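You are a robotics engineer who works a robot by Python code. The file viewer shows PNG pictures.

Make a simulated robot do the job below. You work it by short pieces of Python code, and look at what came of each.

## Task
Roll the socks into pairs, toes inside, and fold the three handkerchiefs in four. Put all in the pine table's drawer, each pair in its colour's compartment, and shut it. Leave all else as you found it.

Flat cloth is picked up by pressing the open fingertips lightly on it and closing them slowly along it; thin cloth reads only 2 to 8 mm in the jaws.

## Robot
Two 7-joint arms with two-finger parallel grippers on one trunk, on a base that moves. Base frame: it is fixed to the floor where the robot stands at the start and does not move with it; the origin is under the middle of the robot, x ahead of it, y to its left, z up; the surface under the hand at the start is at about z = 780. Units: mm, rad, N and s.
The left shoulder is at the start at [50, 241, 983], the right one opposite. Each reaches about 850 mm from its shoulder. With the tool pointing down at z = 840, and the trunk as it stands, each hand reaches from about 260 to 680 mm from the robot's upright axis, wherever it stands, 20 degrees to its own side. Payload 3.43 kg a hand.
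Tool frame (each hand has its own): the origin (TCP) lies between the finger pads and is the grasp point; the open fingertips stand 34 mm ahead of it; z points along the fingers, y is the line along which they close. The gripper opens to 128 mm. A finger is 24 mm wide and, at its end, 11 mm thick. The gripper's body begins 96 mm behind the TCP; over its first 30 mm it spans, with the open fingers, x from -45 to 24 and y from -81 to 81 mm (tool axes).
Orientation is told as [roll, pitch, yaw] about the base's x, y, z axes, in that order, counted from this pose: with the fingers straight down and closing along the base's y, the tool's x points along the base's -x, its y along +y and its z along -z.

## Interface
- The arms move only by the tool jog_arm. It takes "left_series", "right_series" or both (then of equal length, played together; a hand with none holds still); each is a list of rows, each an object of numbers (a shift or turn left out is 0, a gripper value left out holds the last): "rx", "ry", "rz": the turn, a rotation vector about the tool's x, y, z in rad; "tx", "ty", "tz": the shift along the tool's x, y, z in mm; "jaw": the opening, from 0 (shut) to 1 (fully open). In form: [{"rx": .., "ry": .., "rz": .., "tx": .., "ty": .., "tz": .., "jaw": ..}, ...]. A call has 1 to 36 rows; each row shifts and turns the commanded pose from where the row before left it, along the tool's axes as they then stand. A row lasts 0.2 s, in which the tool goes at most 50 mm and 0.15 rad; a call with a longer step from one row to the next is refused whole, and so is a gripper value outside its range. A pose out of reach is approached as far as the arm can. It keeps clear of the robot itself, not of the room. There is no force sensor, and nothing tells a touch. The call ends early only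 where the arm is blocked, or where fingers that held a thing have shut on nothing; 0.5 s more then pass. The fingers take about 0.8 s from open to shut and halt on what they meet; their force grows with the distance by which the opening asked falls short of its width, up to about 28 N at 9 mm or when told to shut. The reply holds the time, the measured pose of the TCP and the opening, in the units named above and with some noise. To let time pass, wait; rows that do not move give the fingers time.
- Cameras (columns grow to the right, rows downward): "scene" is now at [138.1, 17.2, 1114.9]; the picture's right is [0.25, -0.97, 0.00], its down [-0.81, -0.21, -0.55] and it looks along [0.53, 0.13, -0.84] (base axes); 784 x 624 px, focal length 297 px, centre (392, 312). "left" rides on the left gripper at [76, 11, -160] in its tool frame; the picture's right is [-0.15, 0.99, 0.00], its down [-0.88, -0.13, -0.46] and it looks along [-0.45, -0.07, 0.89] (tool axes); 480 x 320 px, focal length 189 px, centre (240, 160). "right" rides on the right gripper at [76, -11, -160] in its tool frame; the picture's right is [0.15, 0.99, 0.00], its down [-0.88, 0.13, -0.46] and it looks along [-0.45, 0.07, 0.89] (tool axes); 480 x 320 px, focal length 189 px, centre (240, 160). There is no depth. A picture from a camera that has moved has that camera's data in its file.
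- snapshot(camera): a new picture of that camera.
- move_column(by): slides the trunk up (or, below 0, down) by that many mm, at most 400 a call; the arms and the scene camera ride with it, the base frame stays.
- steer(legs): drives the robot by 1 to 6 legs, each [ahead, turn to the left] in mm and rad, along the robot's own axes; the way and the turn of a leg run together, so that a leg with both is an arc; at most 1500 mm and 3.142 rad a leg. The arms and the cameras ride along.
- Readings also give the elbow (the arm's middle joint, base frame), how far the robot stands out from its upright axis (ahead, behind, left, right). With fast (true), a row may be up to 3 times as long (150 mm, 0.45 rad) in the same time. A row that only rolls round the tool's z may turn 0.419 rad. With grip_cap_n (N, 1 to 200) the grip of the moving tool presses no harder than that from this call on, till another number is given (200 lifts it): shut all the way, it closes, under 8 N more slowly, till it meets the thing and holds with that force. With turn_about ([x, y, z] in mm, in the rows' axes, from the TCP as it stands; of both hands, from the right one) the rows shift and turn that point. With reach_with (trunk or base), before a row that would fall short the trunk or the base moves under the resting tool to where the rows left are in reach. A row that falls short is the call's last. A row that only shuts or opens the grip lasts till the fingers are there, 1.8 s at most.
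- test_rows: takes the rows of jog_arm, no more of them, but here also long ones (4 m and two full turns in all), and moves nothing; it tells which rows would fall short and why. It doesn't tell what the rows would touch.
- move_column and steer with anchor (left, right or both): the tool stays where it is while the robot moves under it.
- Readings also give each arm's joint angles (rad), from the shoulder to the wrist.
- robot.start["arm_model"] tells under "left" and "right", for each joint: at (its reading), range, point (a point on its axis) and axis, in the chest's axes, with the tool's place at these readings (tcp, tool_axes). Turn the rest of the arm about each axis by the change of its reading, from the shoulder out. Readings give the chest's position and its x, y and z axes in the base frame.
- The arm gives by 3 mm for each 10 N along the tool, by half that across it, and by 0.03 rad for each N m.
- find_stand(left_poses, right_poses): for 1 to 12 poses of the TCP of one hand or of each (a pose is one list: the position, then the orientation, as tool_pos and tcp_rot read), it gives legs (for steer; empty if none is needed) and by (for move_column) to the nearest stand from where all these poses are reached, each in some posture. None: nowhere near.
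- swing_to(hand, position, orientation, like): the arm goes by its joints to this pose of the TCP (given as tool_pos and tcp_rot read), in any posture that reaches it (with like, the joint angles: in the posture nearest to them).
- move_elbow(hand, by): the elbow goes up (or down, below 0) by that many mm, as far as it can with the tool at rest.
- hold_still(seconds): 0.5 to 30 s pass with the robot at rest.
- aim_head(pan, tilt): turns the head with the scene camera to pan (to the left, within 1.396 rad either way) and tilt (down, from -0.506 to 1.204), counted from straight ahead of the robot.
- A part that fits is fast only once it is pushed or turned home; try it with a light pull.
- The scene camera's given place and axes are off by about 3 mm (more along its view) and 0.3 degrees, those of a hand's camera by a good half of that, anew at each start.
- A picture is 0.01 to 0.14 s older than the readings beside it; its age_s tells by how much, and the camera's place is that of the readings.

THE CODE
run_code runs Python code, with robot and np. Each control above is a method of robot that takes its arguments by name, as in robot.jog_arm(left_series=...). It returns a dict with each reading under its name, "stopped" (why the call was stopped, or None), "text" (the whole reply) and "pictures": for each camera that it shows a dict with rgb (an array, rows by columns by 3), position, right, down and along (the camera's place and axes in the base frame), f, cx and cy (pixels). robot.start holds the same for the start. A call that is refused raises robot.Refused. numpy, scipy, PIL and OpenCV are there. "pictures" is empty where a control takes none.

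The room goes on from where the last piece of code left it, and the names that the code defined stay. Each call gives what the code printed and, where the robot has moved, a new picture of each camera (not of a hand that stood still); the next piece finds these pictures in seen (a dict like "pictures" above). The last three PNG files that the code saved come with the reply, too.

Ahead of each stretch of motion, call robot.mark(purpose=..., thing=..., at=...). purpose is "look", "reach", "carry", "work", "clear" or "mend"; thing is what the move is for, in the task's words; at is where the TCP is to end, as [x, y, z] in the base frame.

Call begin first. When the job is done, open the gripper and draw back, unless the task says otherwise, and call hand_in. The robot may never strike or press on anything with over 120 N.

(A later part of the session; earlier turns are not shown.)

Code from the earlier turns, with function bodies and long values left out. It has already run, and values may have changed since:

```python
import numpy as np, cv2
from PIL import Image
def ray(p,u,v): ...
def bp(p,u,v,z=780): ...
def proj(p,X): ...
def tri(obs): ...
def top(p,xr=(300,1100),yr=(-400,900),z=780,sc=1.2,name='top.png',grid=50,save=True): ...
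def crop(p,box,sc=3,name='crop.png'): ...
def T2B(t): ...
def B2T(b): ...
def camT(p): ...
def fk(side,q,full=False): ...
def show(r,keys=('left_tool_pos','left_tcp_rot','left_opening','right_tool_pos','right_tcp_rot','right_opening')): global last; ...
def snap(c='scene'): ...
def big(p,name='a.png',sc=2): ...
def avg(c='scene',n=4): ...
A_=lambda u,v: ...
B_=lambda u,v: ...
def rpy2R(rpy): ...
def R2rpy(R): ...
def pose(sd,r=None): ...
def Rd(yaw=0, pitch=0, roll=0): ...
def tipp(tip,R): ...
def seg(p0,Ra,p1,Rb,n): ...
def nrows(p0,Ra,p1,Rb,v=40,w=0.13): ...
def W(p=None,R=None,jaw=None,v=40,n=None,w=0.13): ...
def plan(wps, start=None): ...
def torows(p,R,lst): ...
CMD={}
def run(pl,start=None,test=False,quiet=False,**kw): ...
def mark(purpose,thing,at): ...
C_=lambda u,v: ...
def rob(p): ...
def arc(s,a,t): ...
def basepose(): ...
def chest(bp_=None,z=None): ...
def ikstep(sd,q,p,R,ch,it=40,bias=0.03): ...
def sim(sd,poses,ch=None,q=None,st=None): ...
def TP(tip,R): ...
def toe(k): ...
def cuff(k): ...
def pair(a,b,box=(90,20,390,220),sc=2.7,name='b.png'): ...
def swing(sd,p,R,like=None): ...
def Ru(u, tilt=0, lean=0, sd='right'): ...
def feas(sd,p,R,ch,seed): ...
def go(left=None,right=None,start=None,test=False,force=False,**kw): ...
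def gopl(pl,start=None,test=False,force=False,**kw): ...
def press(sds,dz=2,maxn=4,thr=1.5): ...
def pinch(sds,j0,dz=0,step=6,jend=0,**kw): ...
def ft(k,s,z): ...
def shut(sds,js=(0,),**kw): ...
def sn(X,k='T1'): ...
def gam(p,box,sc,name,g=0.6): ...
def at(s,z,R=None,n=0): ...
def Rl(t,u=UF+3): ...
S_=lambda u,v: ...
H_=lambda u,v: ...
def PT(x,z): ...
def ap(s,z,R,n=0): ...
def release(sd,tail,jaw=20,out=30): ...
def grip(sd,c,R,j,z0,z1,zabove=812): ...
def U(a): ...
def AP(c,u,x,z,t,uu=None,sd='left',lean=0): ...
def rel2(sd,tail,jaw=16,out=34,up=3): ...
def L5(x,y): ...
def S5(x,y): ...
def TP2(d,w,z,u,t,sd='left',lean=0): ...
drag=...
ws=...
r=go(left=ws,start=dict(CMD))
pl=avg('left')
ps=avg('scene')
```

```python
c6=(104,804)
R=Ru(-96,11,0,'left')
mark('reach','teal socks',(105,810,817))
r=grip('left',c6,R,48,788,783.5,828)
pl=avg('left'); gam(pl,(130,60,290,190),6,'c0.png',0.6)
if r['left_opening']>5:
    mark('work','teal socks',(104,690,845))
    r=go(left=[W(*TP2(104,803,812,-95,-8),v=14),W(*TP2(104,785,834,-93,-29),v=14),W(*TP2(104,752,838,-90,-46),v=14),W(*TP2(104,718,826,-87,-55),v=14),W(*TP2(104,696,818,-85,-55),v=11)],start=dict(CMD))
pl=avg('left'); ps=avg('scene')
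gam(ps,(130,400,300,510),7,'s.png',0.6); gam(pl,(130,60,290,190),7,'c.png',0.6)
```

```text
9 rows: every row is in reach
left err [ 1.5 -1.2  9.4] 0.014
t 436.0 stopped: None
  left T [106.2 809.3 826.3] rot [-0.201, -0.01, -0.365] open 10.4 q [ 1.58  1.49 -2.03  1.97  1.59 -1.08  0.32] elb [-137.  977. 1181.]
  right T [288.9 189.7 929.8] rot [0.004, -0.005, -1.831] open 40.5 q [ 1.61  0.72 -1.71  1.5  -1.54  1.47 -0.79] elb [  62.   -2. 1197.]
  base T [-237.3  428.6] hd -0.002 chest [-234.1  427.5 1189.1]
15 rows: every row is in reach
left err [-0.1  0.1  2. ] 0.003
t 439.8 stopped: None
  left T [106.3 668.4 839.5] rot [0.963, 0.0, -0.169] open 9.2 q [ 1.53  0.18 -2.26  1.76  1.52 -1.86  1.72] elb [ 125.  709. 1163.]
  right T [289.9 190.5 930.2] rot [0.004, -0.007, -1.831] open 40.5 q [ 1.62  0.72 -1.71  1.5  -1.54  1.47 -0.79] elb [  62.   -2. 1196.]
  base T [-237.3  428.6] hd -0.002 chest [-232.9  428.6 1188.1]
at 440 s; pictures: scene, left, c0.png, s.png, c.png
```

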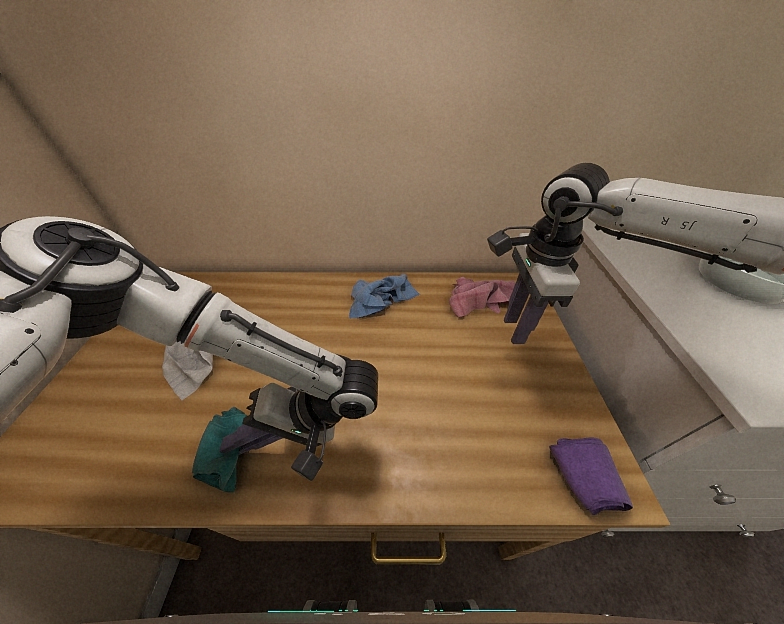

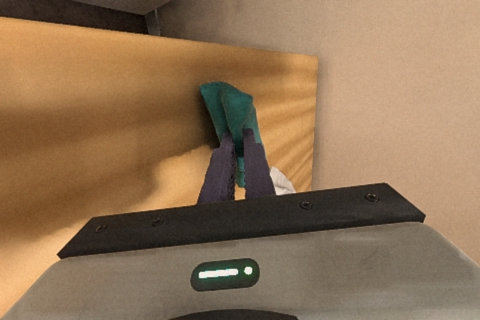

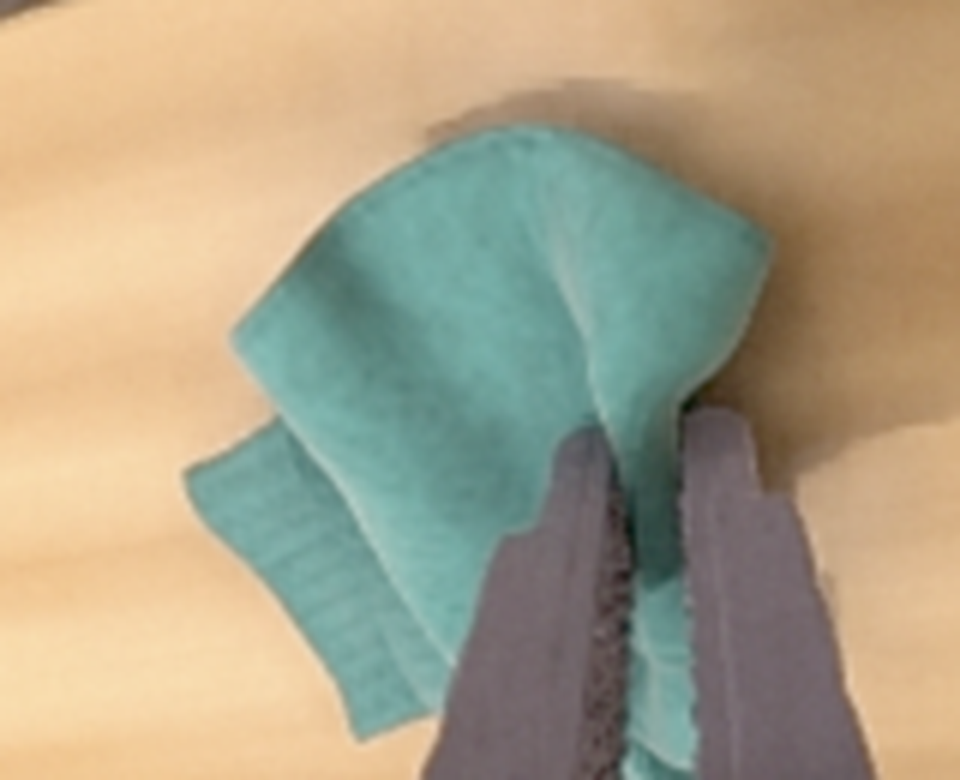

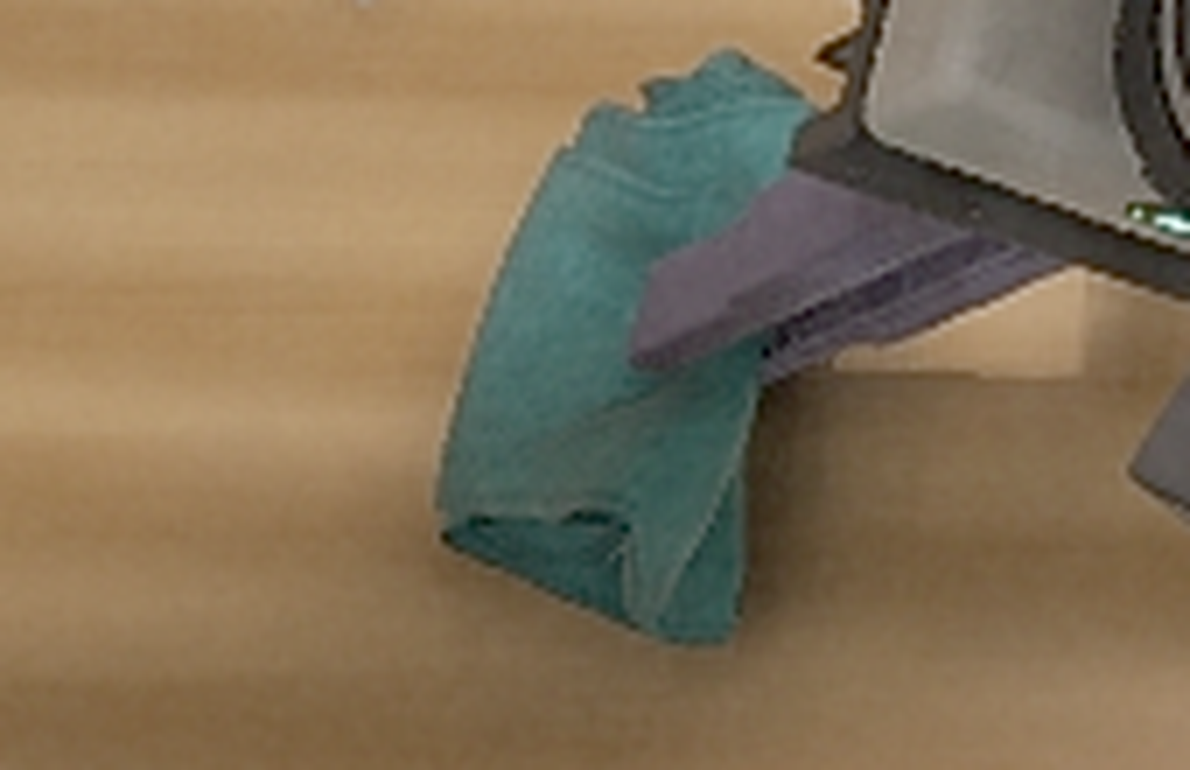

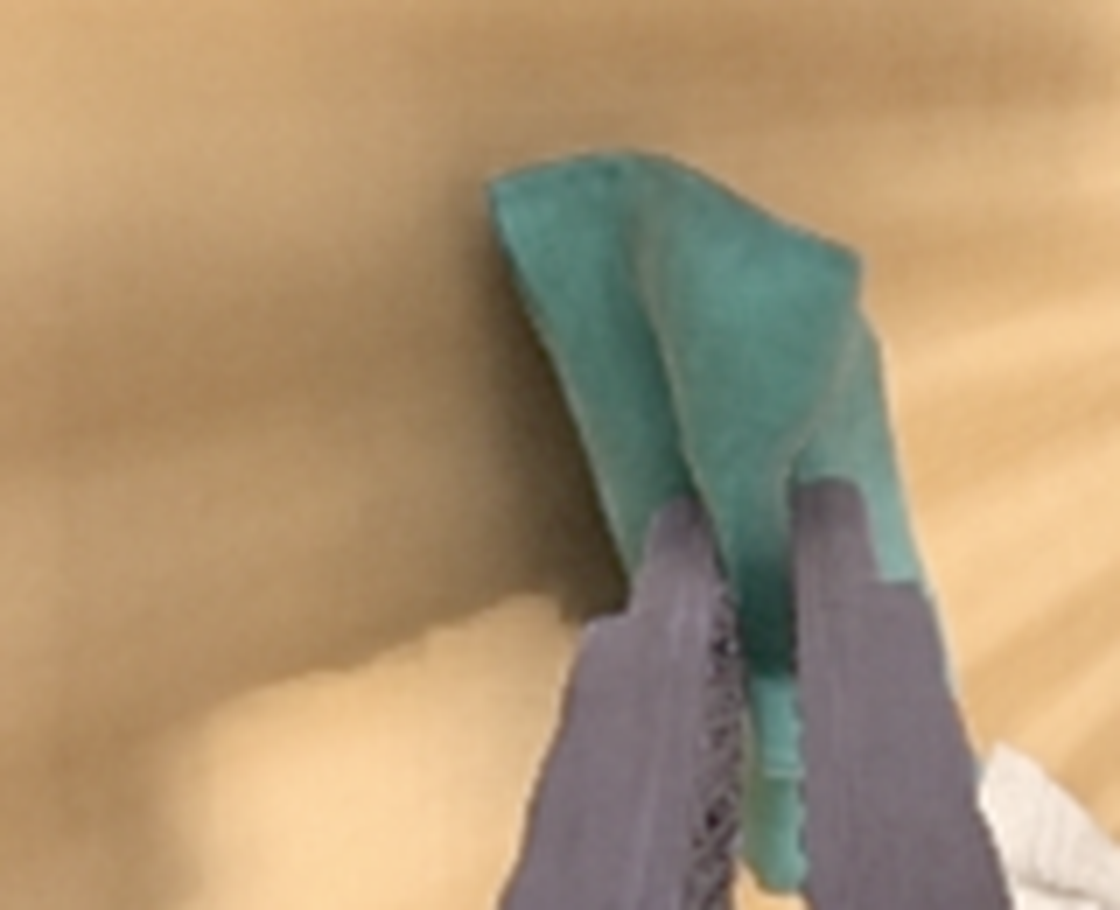

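```python
def L7(x,y): return (pl,130+x/7,60+y/7)
def S7(x,y): return (ps,130+x/7,400+y/7)
print('front corner',tri([L7(490,185),S7(728,640)]))
print('ridge end',tri([L7(630,155),S7(645,632)]))
print('old rear corner',tri([L7(858,262),S7(622,520)]))
print('rear',bp(*S7(440,530),795),bp(*S7(440,530),785))
gam(ps,(180,430,260,500),14,'s.png',0.5)
```

```text
front corner (array([ 44.93262247, 683.09748264, 787.90749733]), [array([0.3, 0.3]), array([0. , 0.3])])
ridge end (array([ 42.70311662, 694.27415899, 805.4205963 ]), [array([0.1, 0.2]), array([-0. ,  0.1])])
old rear corner (array([ 56.20385931, 687.74146539, 845.90876334]), [array([-0.7, -1.8]), array([ 0.1, -1.2])])
rear [ 66.80918627 756.36342909 795.        ] [ 69.57495776 762.44312078 785.        ]
at 440 s; pictures: s.png
```

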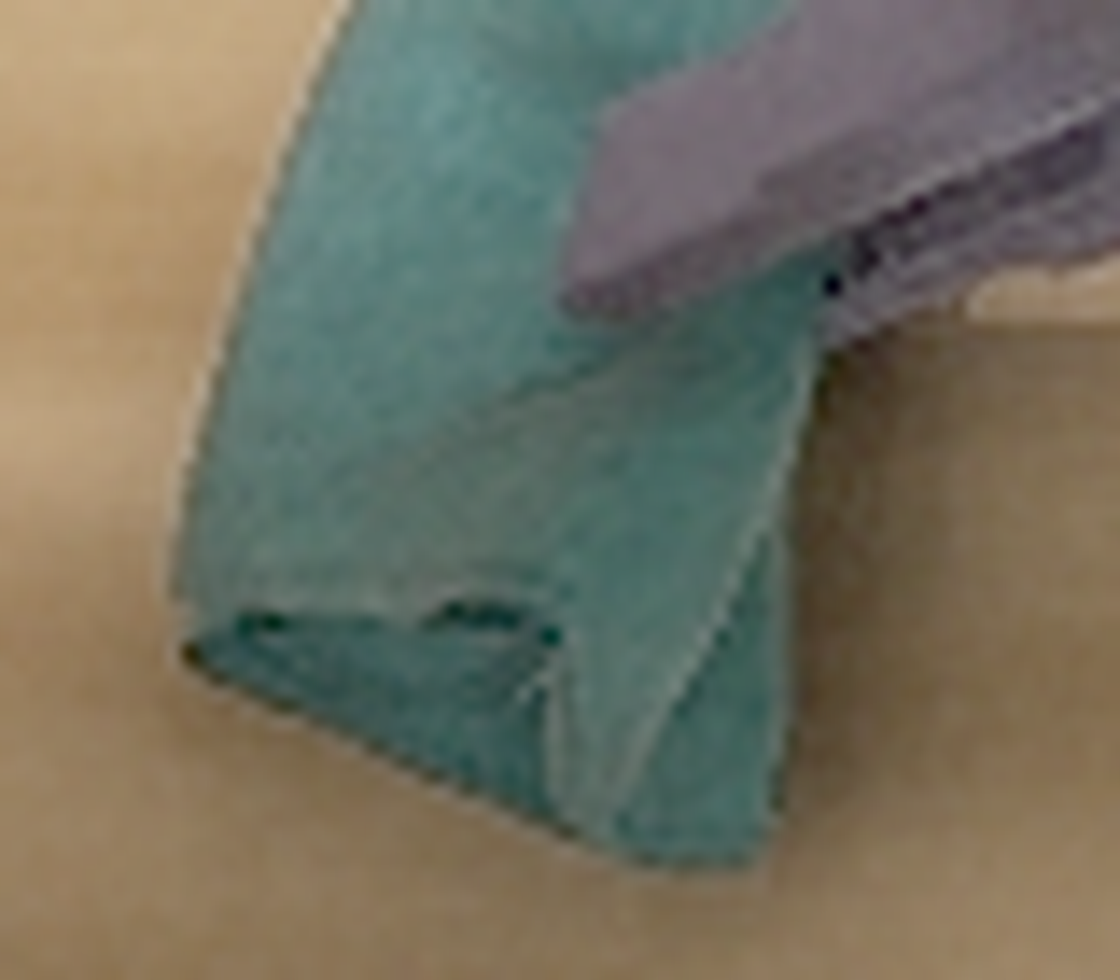

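```python
mark('work','teal socks',(106,632,820))
r=go(left=[W(*TP2(104,680,810,-85,-58),v=8),W(*TP2(104,662,803,-85,-60),v=8)],start=dict(CMD))
pl=avg('left'); ps=avg('scene')
gam(ps,(170,400,290,510),9,'s.png',0.5); gam(pl,(130,60,290,190),7,'c.png',0.6)
```

```text
6 rows: every row is in reach
left err [0.1 0.6 1.7] 0.005
t 441.3 stopped: None
  left T [106.7 633.3 821.7] rot [1.049, 0.005, -0.168] open 9.2 q [ 1.43  0.02 -2.26  1.56  1.56 -1.92  1.7 ] elb [ 123.  660. 1132.]
  right T [289.8 190.3 929.7] rot [0.004, -0.007, -1.831] open 40.5 q [ 1.61  0.72 -1.71  1.5  -1.54  1.47 -0.79] elb [  62.   -2. 1196.]
  base T [-237.3  428.6] hd -0.002 chest [-233.   428.4 1188.3]
at 441 s; pictures: scene, left, s.png, c.png
```

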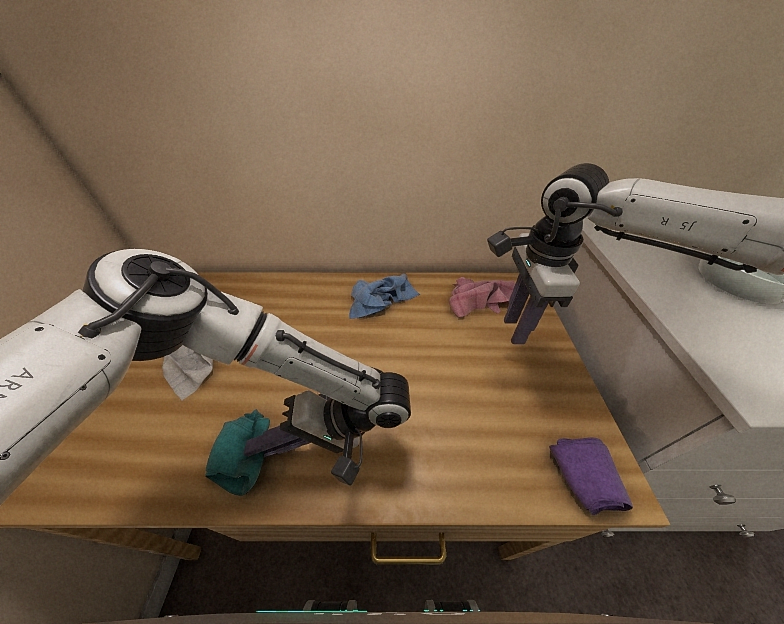

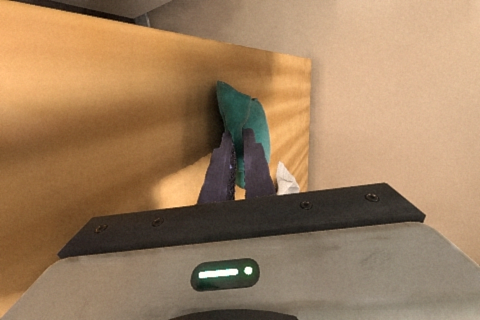

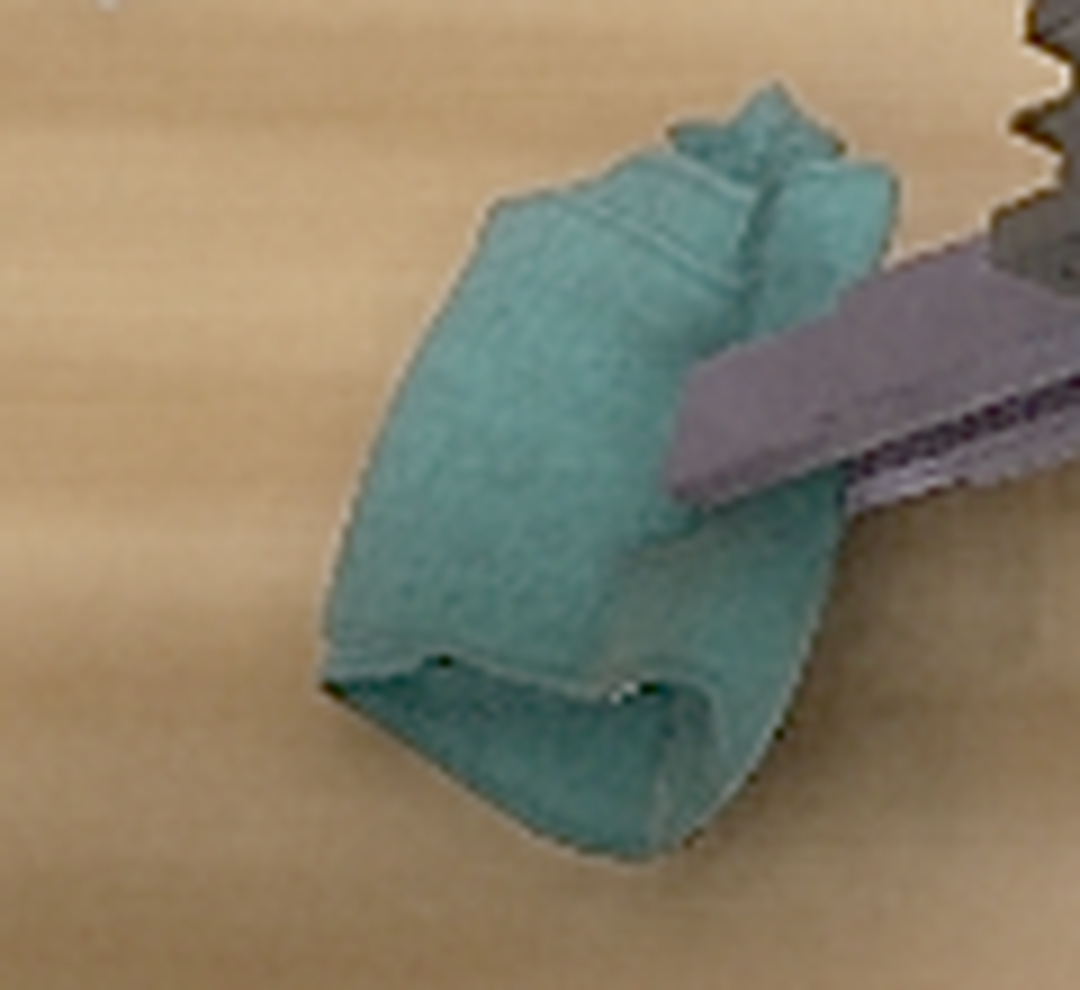

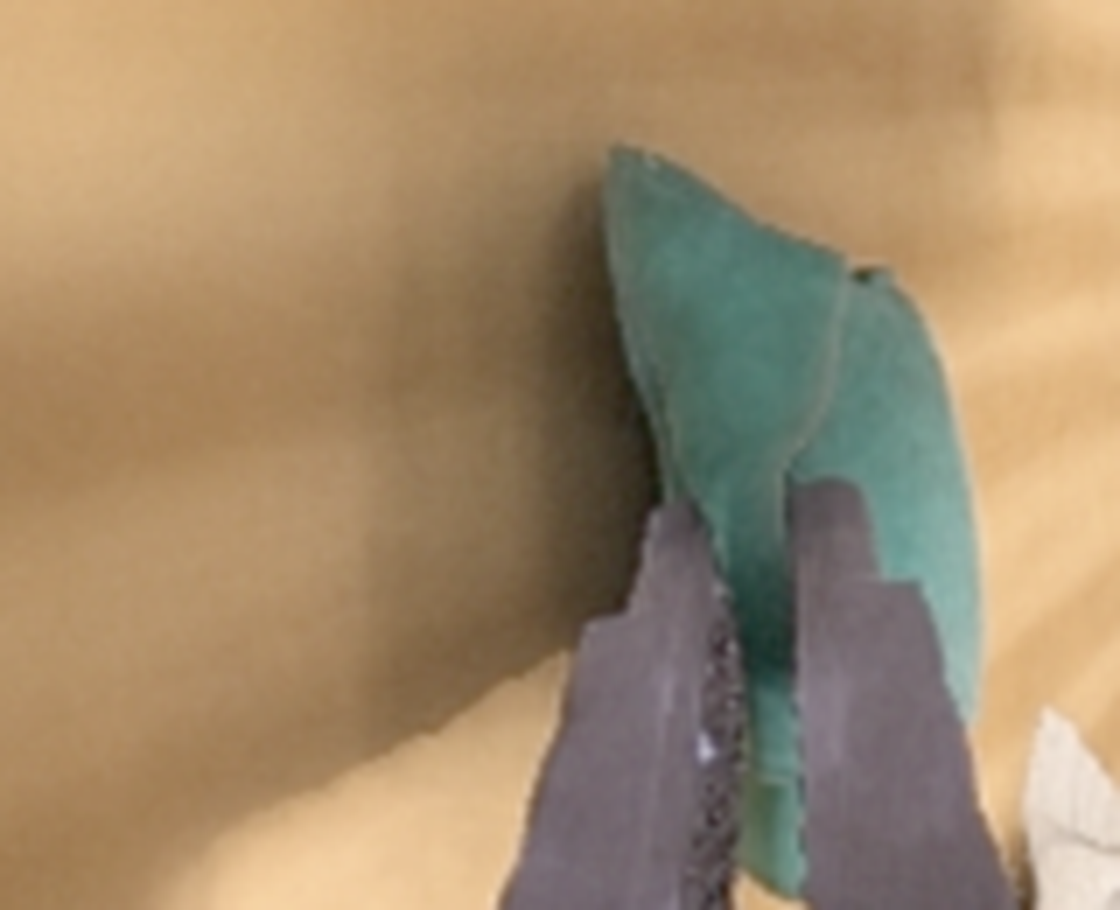

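```python
mark('clear','teal socks',(200,760,960))
ws=[W(*TP2(104,661,803.5,-85,-60),jaw=22,n=1),W(*TP2(104,660,805.5,-85,-60),jaw=22,n=1),W(*TP2(104,657,807,-85,-59),n=1),
    W(*TP2(105,647,812,-85,-57),n=2),W(*TP2(106,631,822,-85,-53),n=2),W(*TP2(115,632,865,-85,-35),jaw=30,v=30),W(*TP2(200,760,925,-60,0),jaw=44,v=40)]
r=go(left=ws,start=dict(CMD))
pl=avg('left'); ps=avg('scene')
gam(ps,(170,390,300,510),7,'s.png',0.6); big(pl,'l.png',2); gam(ps,(330,260,530,335),6,'b.png',0.8)
```

```text
16 rows: every row is in reach
left err [0.1 0.9 2.4] 0.006
t 445.0 stopped: None
  left T [200.1 760.9 961.4] rot [-0.003, 0.0, 0.262] open 44.0 q [ 1.9   1.13 -1.95  1.88  1.68 -1.45  1.23] elb [ -39.  942. 1229.]
  right T [289.6 190.4 929.9] rot [0.004, -0.007, -1.831] open 40.5 q [ 1.61  0.72 -1.71  1.5  -1.54  1.47 -0.79] elb [  61.   -2. 1196.]
  base T [-237.3  428.6] hd -0.002 chest [-233.1  428.7 1187.8]
at 445 s; pictures: scene, left, s.png, l.png, b.png
```

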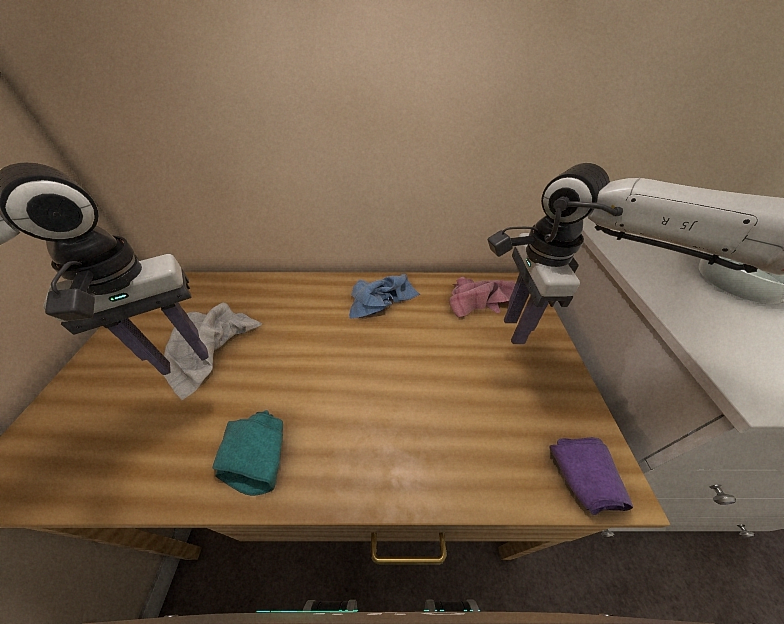

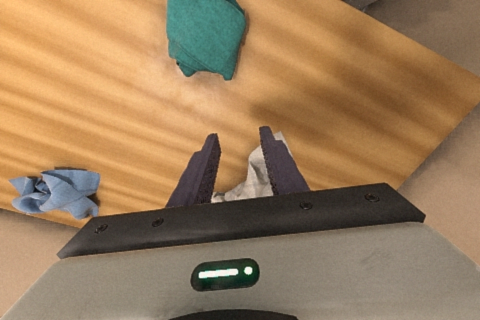

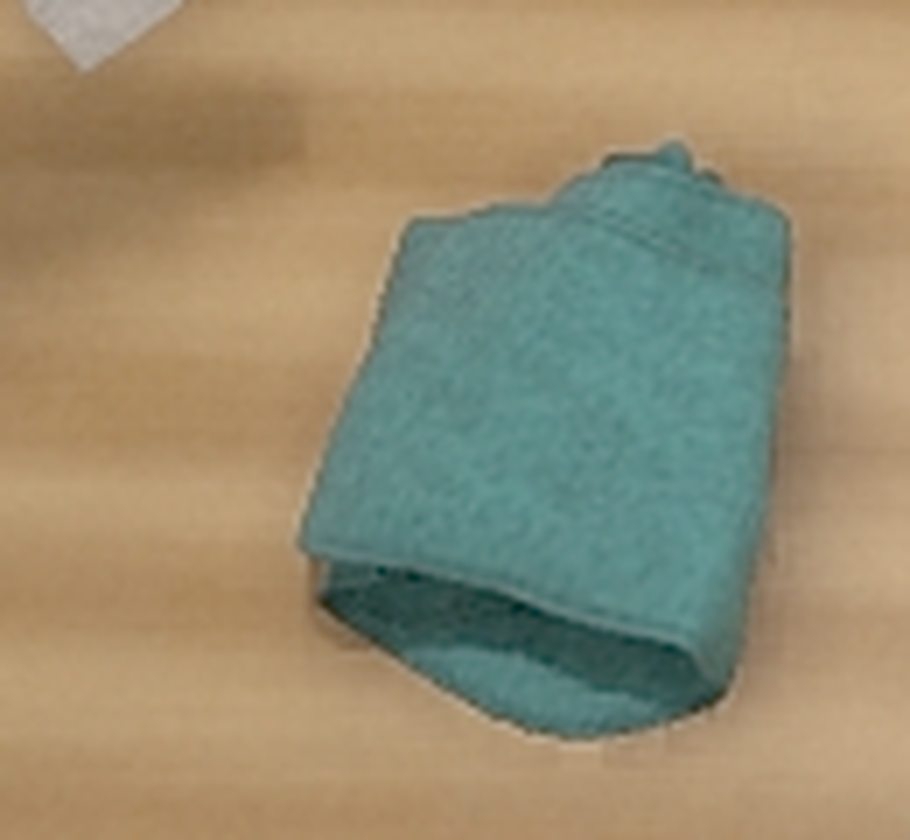

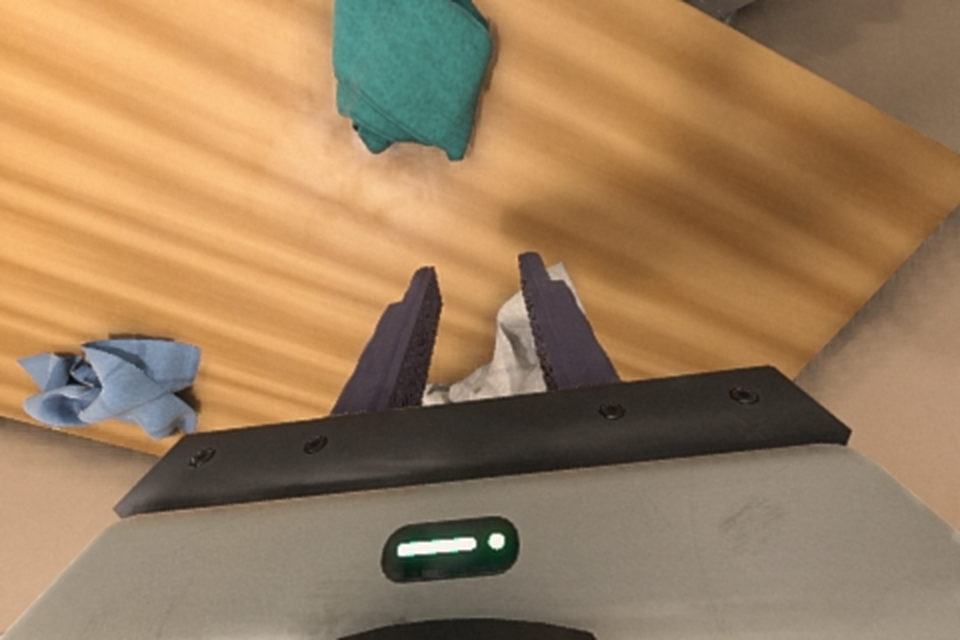

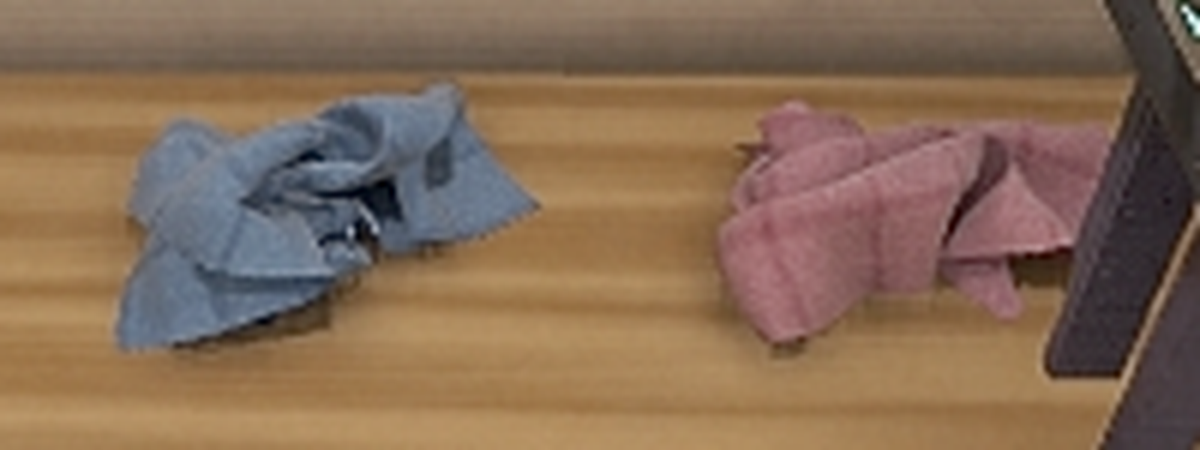

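```python
gam(pl,(0,155,110,230),10,'l.png',0.8); gam(ps,(340,265,430,330),12,'b.png',0.8)
pr=avg('right'); big(pr,'r.png',2)
print(ps['position'] if 'position' in ps else ps.keys())
```

```text
[ -82.51711683  427.9633459  1334.5       ]
at 445 s; pictures: l.png, b.png, r.png
```

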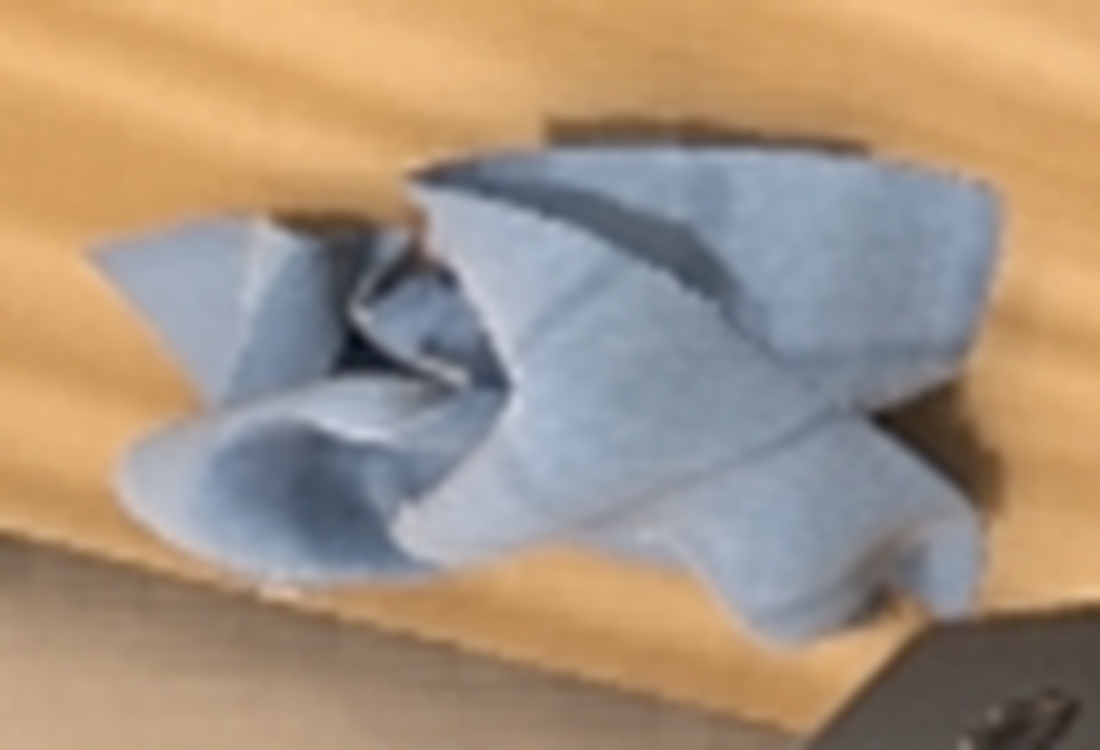

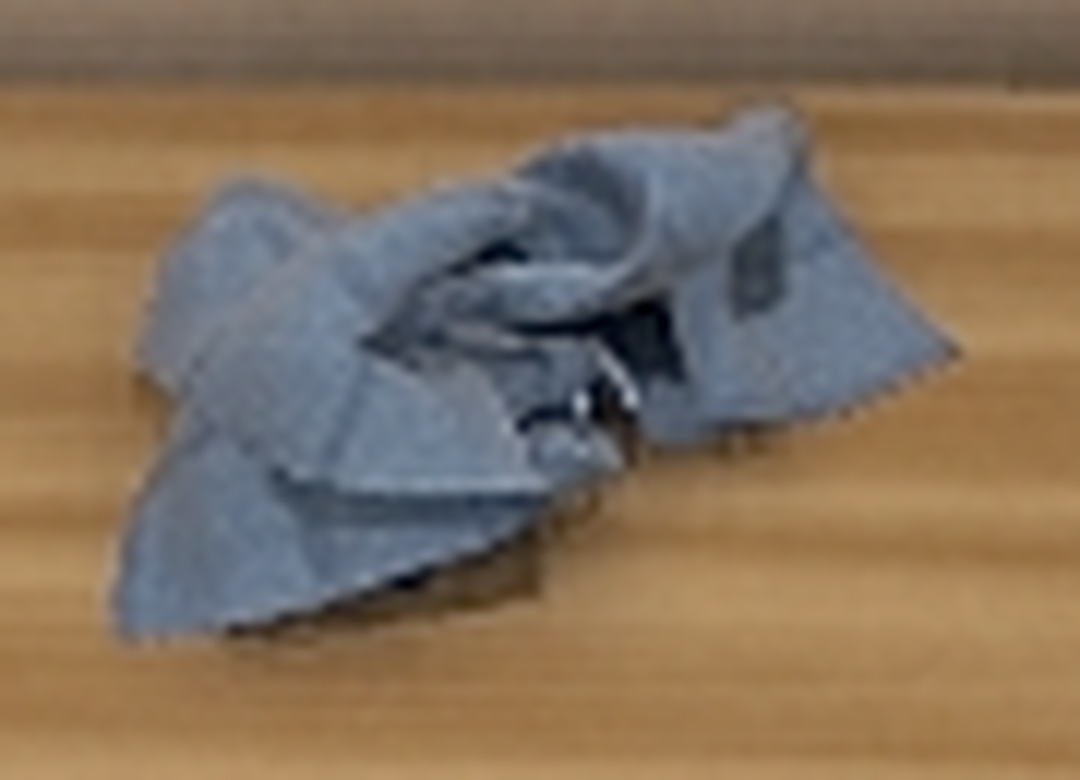

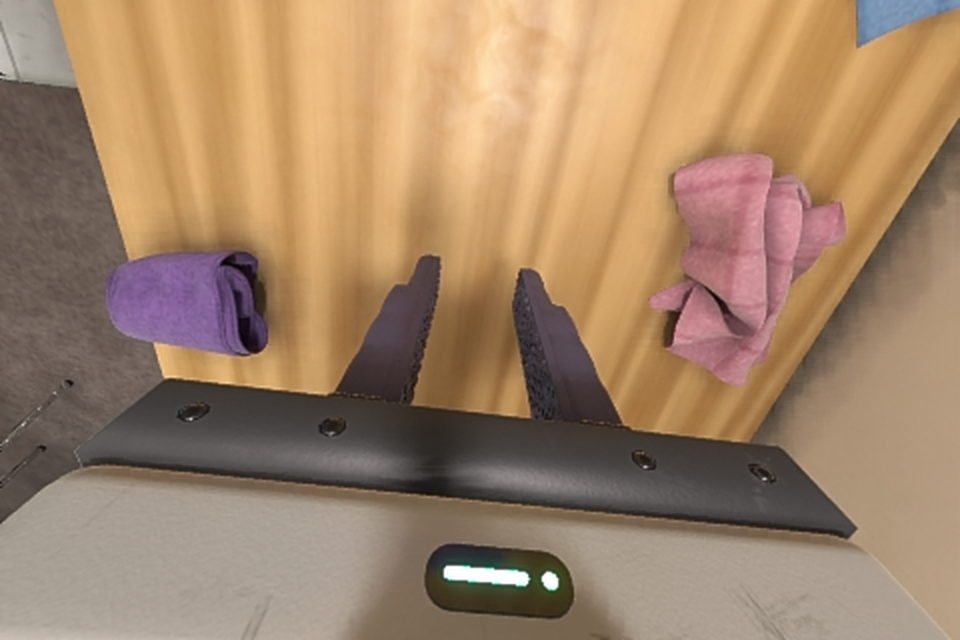

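```python
Lb=lambda x,y:(pl,x/10,155+y/10); Sb=lambda x,y:(ps,340+x/12,265+y/12)
P1=tri([Lb(997,185),Sb(115,640)]); P2=tri([Lb(408,180),Sb(552,490)]); P3=tri([Lb(85,250),Sb(962,352),(pr,858/2,47/2)])
print(P1,P2,P3,sep='\n')
def TD(d,w,z,yaw=0,pitch=0,roll=0,back=0):
    R=Rd(yaw,pitch,roll); return tipp(np.array([d,w,z],float),R)-R[:,2]*back,R
print(Rd(20,40)[:,2],Rd(20,40)[:,1])
for pL,pR in [(25,40),(30,45)]:
  try: go(left=[W(*TD(445,520,790,-10,pL,back=70),jaw=40),W(*TD(445,520,783,-10,pL))],right=[W(*TD(522,375,790,10,pR,back=70),jaw=40),W(*TD(522,375,786,10,pR))],test=True,start=dict(CMD))
  except Exception as e: print(e)
```

```text
(array([431.36027235, 533.48858456, 781.6433282 ]), [array([-0.3,  0.6]), array([0. , 0.5])])
(array([450.62296983, 440.67247085, 806.56159736]), [array([-0.5,  0.7]), array([0. , 0.6])])
(array([523.28722527, 348.35506631, 779.66376642]), [array([-0.7,  0.7]), array([-0.4,  0.4]), array([-0.9,  0.8])])
[ 0.60402277  0.21984631 -0.76604444] [-0.34202014  0.93969262  0.        ]
17 rows: every row is in reach
17 rows: every row is in reach
at 445 s; pictures: scene
```

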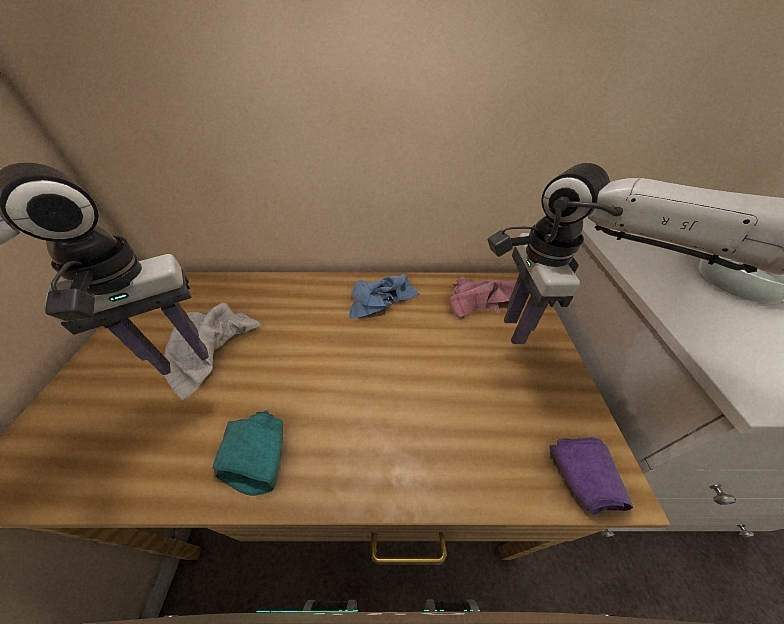

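```python
mark('reach','blue handkerchief',(400,530,885))
r=go(left=[W(*TD(445,520,790,-14,24,back=70),jaw=40)],right=[W(*TD(522,372,790,16,39,back=75),jaw=40)],start=dict(CMD))
pl=avg('left'); pr=avg('right'); ps=avg('scene')
gam(pl,(100,70,340,210),4.5,'l.png',0.8); gam(pr,(150,70,390,210),4.5,'r.png',0.8)
```

```text
15 rows: every row is in reach
left err [-0.4 -0.6  0.7] 0.006
right err [-0.4 -0.1 -1.1] 0.006
t 448.5 stopped: None
  left T [403.6 529.6 885.7] rot [0.003, -0.414, -0.504] open 40.1 q [ 1.6   0.36 -1.92  1.27  1.4  -0.94  0.78] elb [ 115.  761. 1192.]
  right T [455.7 353.  873.6] rot [-0.005, -0.679, 0.03] open 40.5 q [ 1.5   0.31 -1.9   1.18 -2.06  0.71 -2.22] elb [ 115.  110. 1160.]
  base T [-237.3  428.6] hd -0.002 chest [-233.1  428.7 1188.4]
at 449 s; pictures: scene, right, left, l.png, r.png
```

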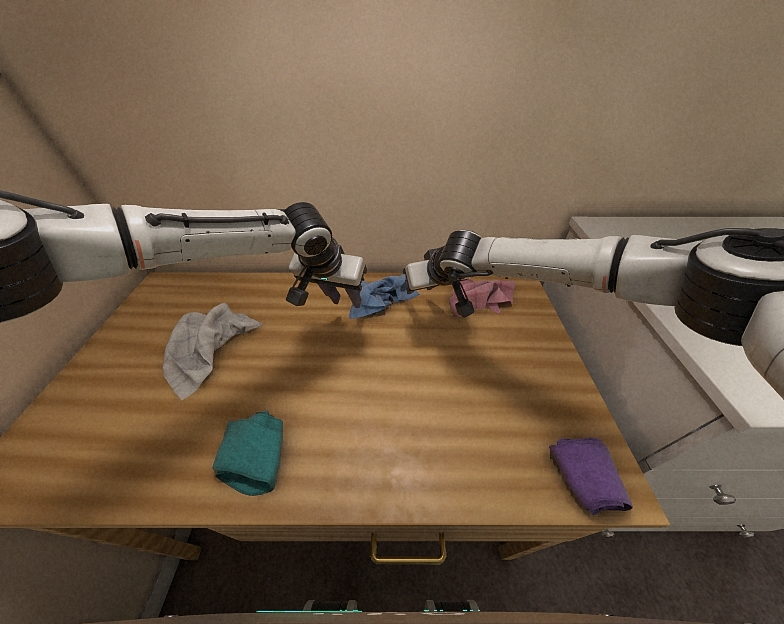

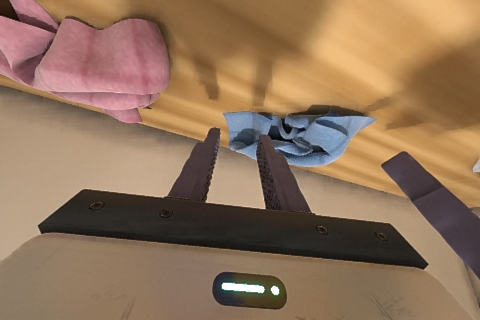

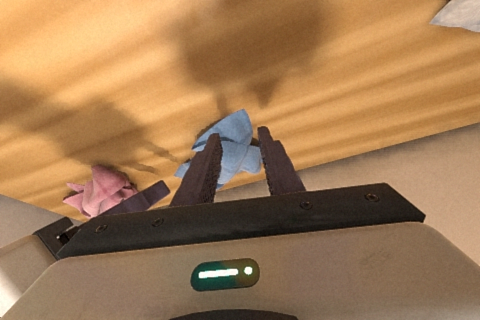

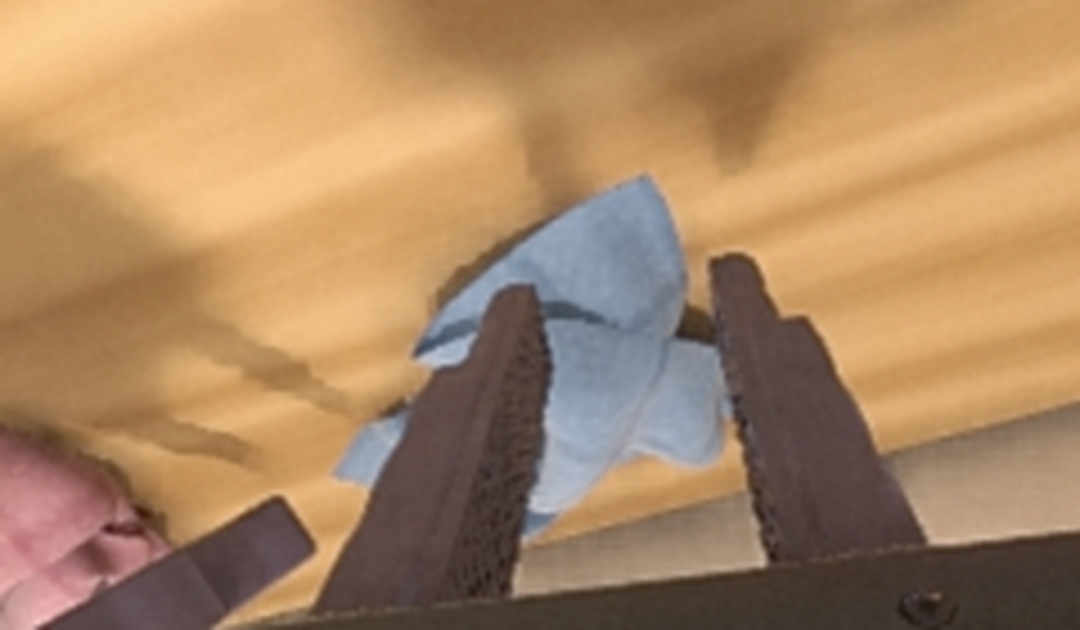

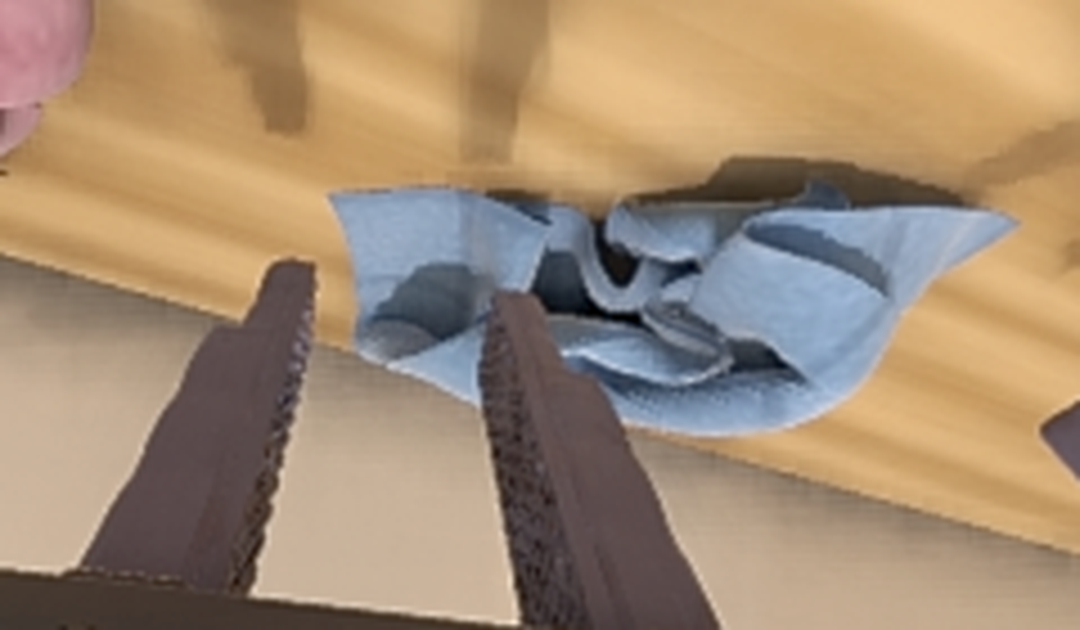

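```python
pl=avg('left',8); pr=avg('right',8)
def enh(p,box,sc,name,lo=1,hi=99.5):
    x0,y0,x1,y1=box; a=p['rgb'][y0:y1,x0:x1].astype(np.float32)
    a=cv2.resize(a,None,fx=sc,fy=sc,interpolation=cv2.INTER_LANCZOS4)
    b=cv2.GaussianBlur(a,(0,0),sc*2.0); a=a+(a-b)*1.0
    l,h=np.percentile(a,[lo,hi]); a=np.clip((a-l)/(h-l),0,1)*255
    Image.fromarray(a.astype(np.uint8)).save(name)
enh(pl,(185,100,275,190),11,'l.png'); enh(pr,(280,95,385,175),10,'r.png')
```

```text
at 449 s; pictures: l.png, r.png
```

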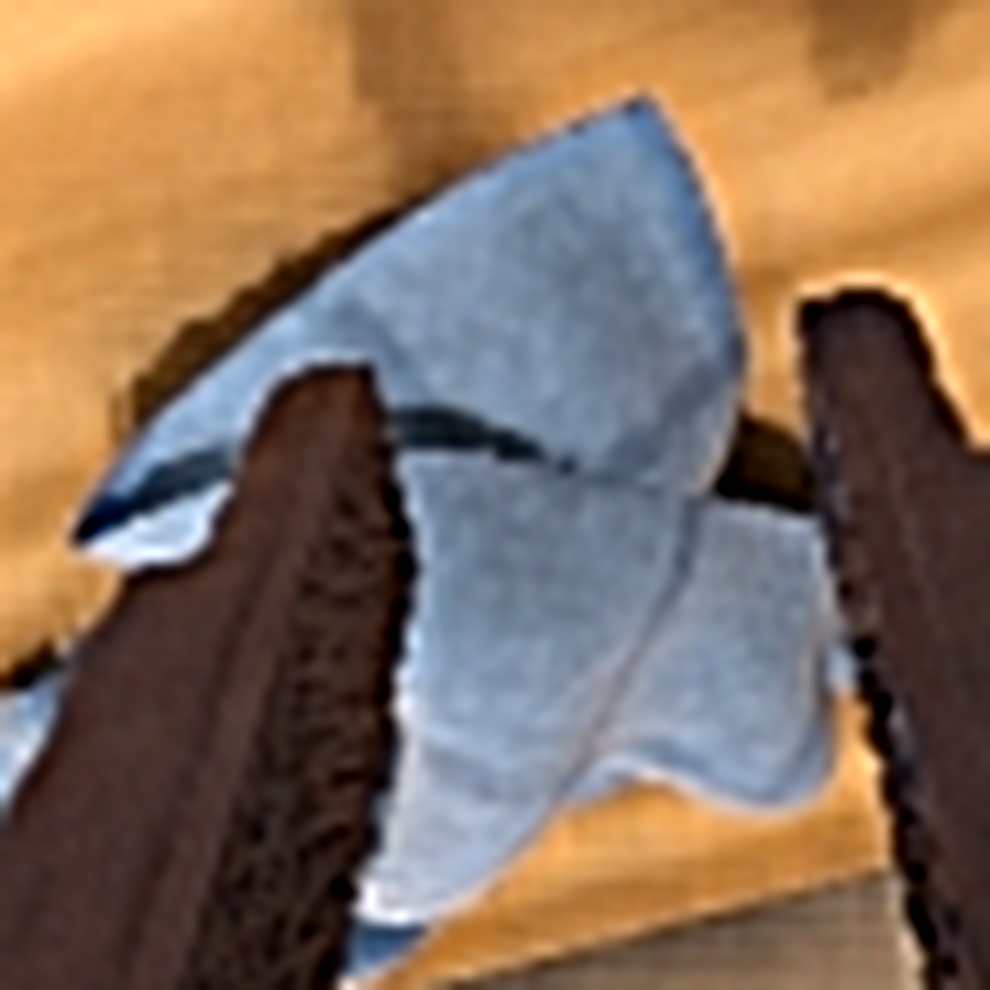

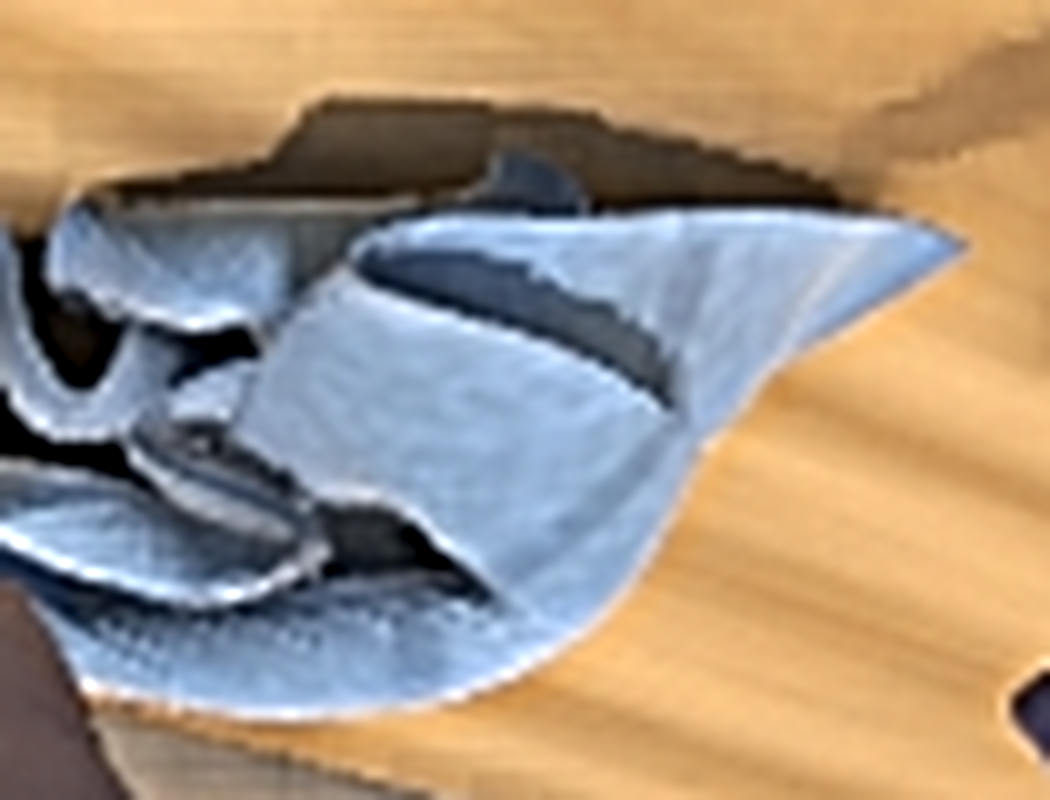

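```python
top(pl,(400,540),(440,580),783,5,'l.png',10); top(pr,(460,620),(320,460),782,5,'r.png',10); top(ps,(400,620),(320,580),783,4,'s.png',20)
```

```text
at 449 s; pictures: l.png, r.png, s.png
```

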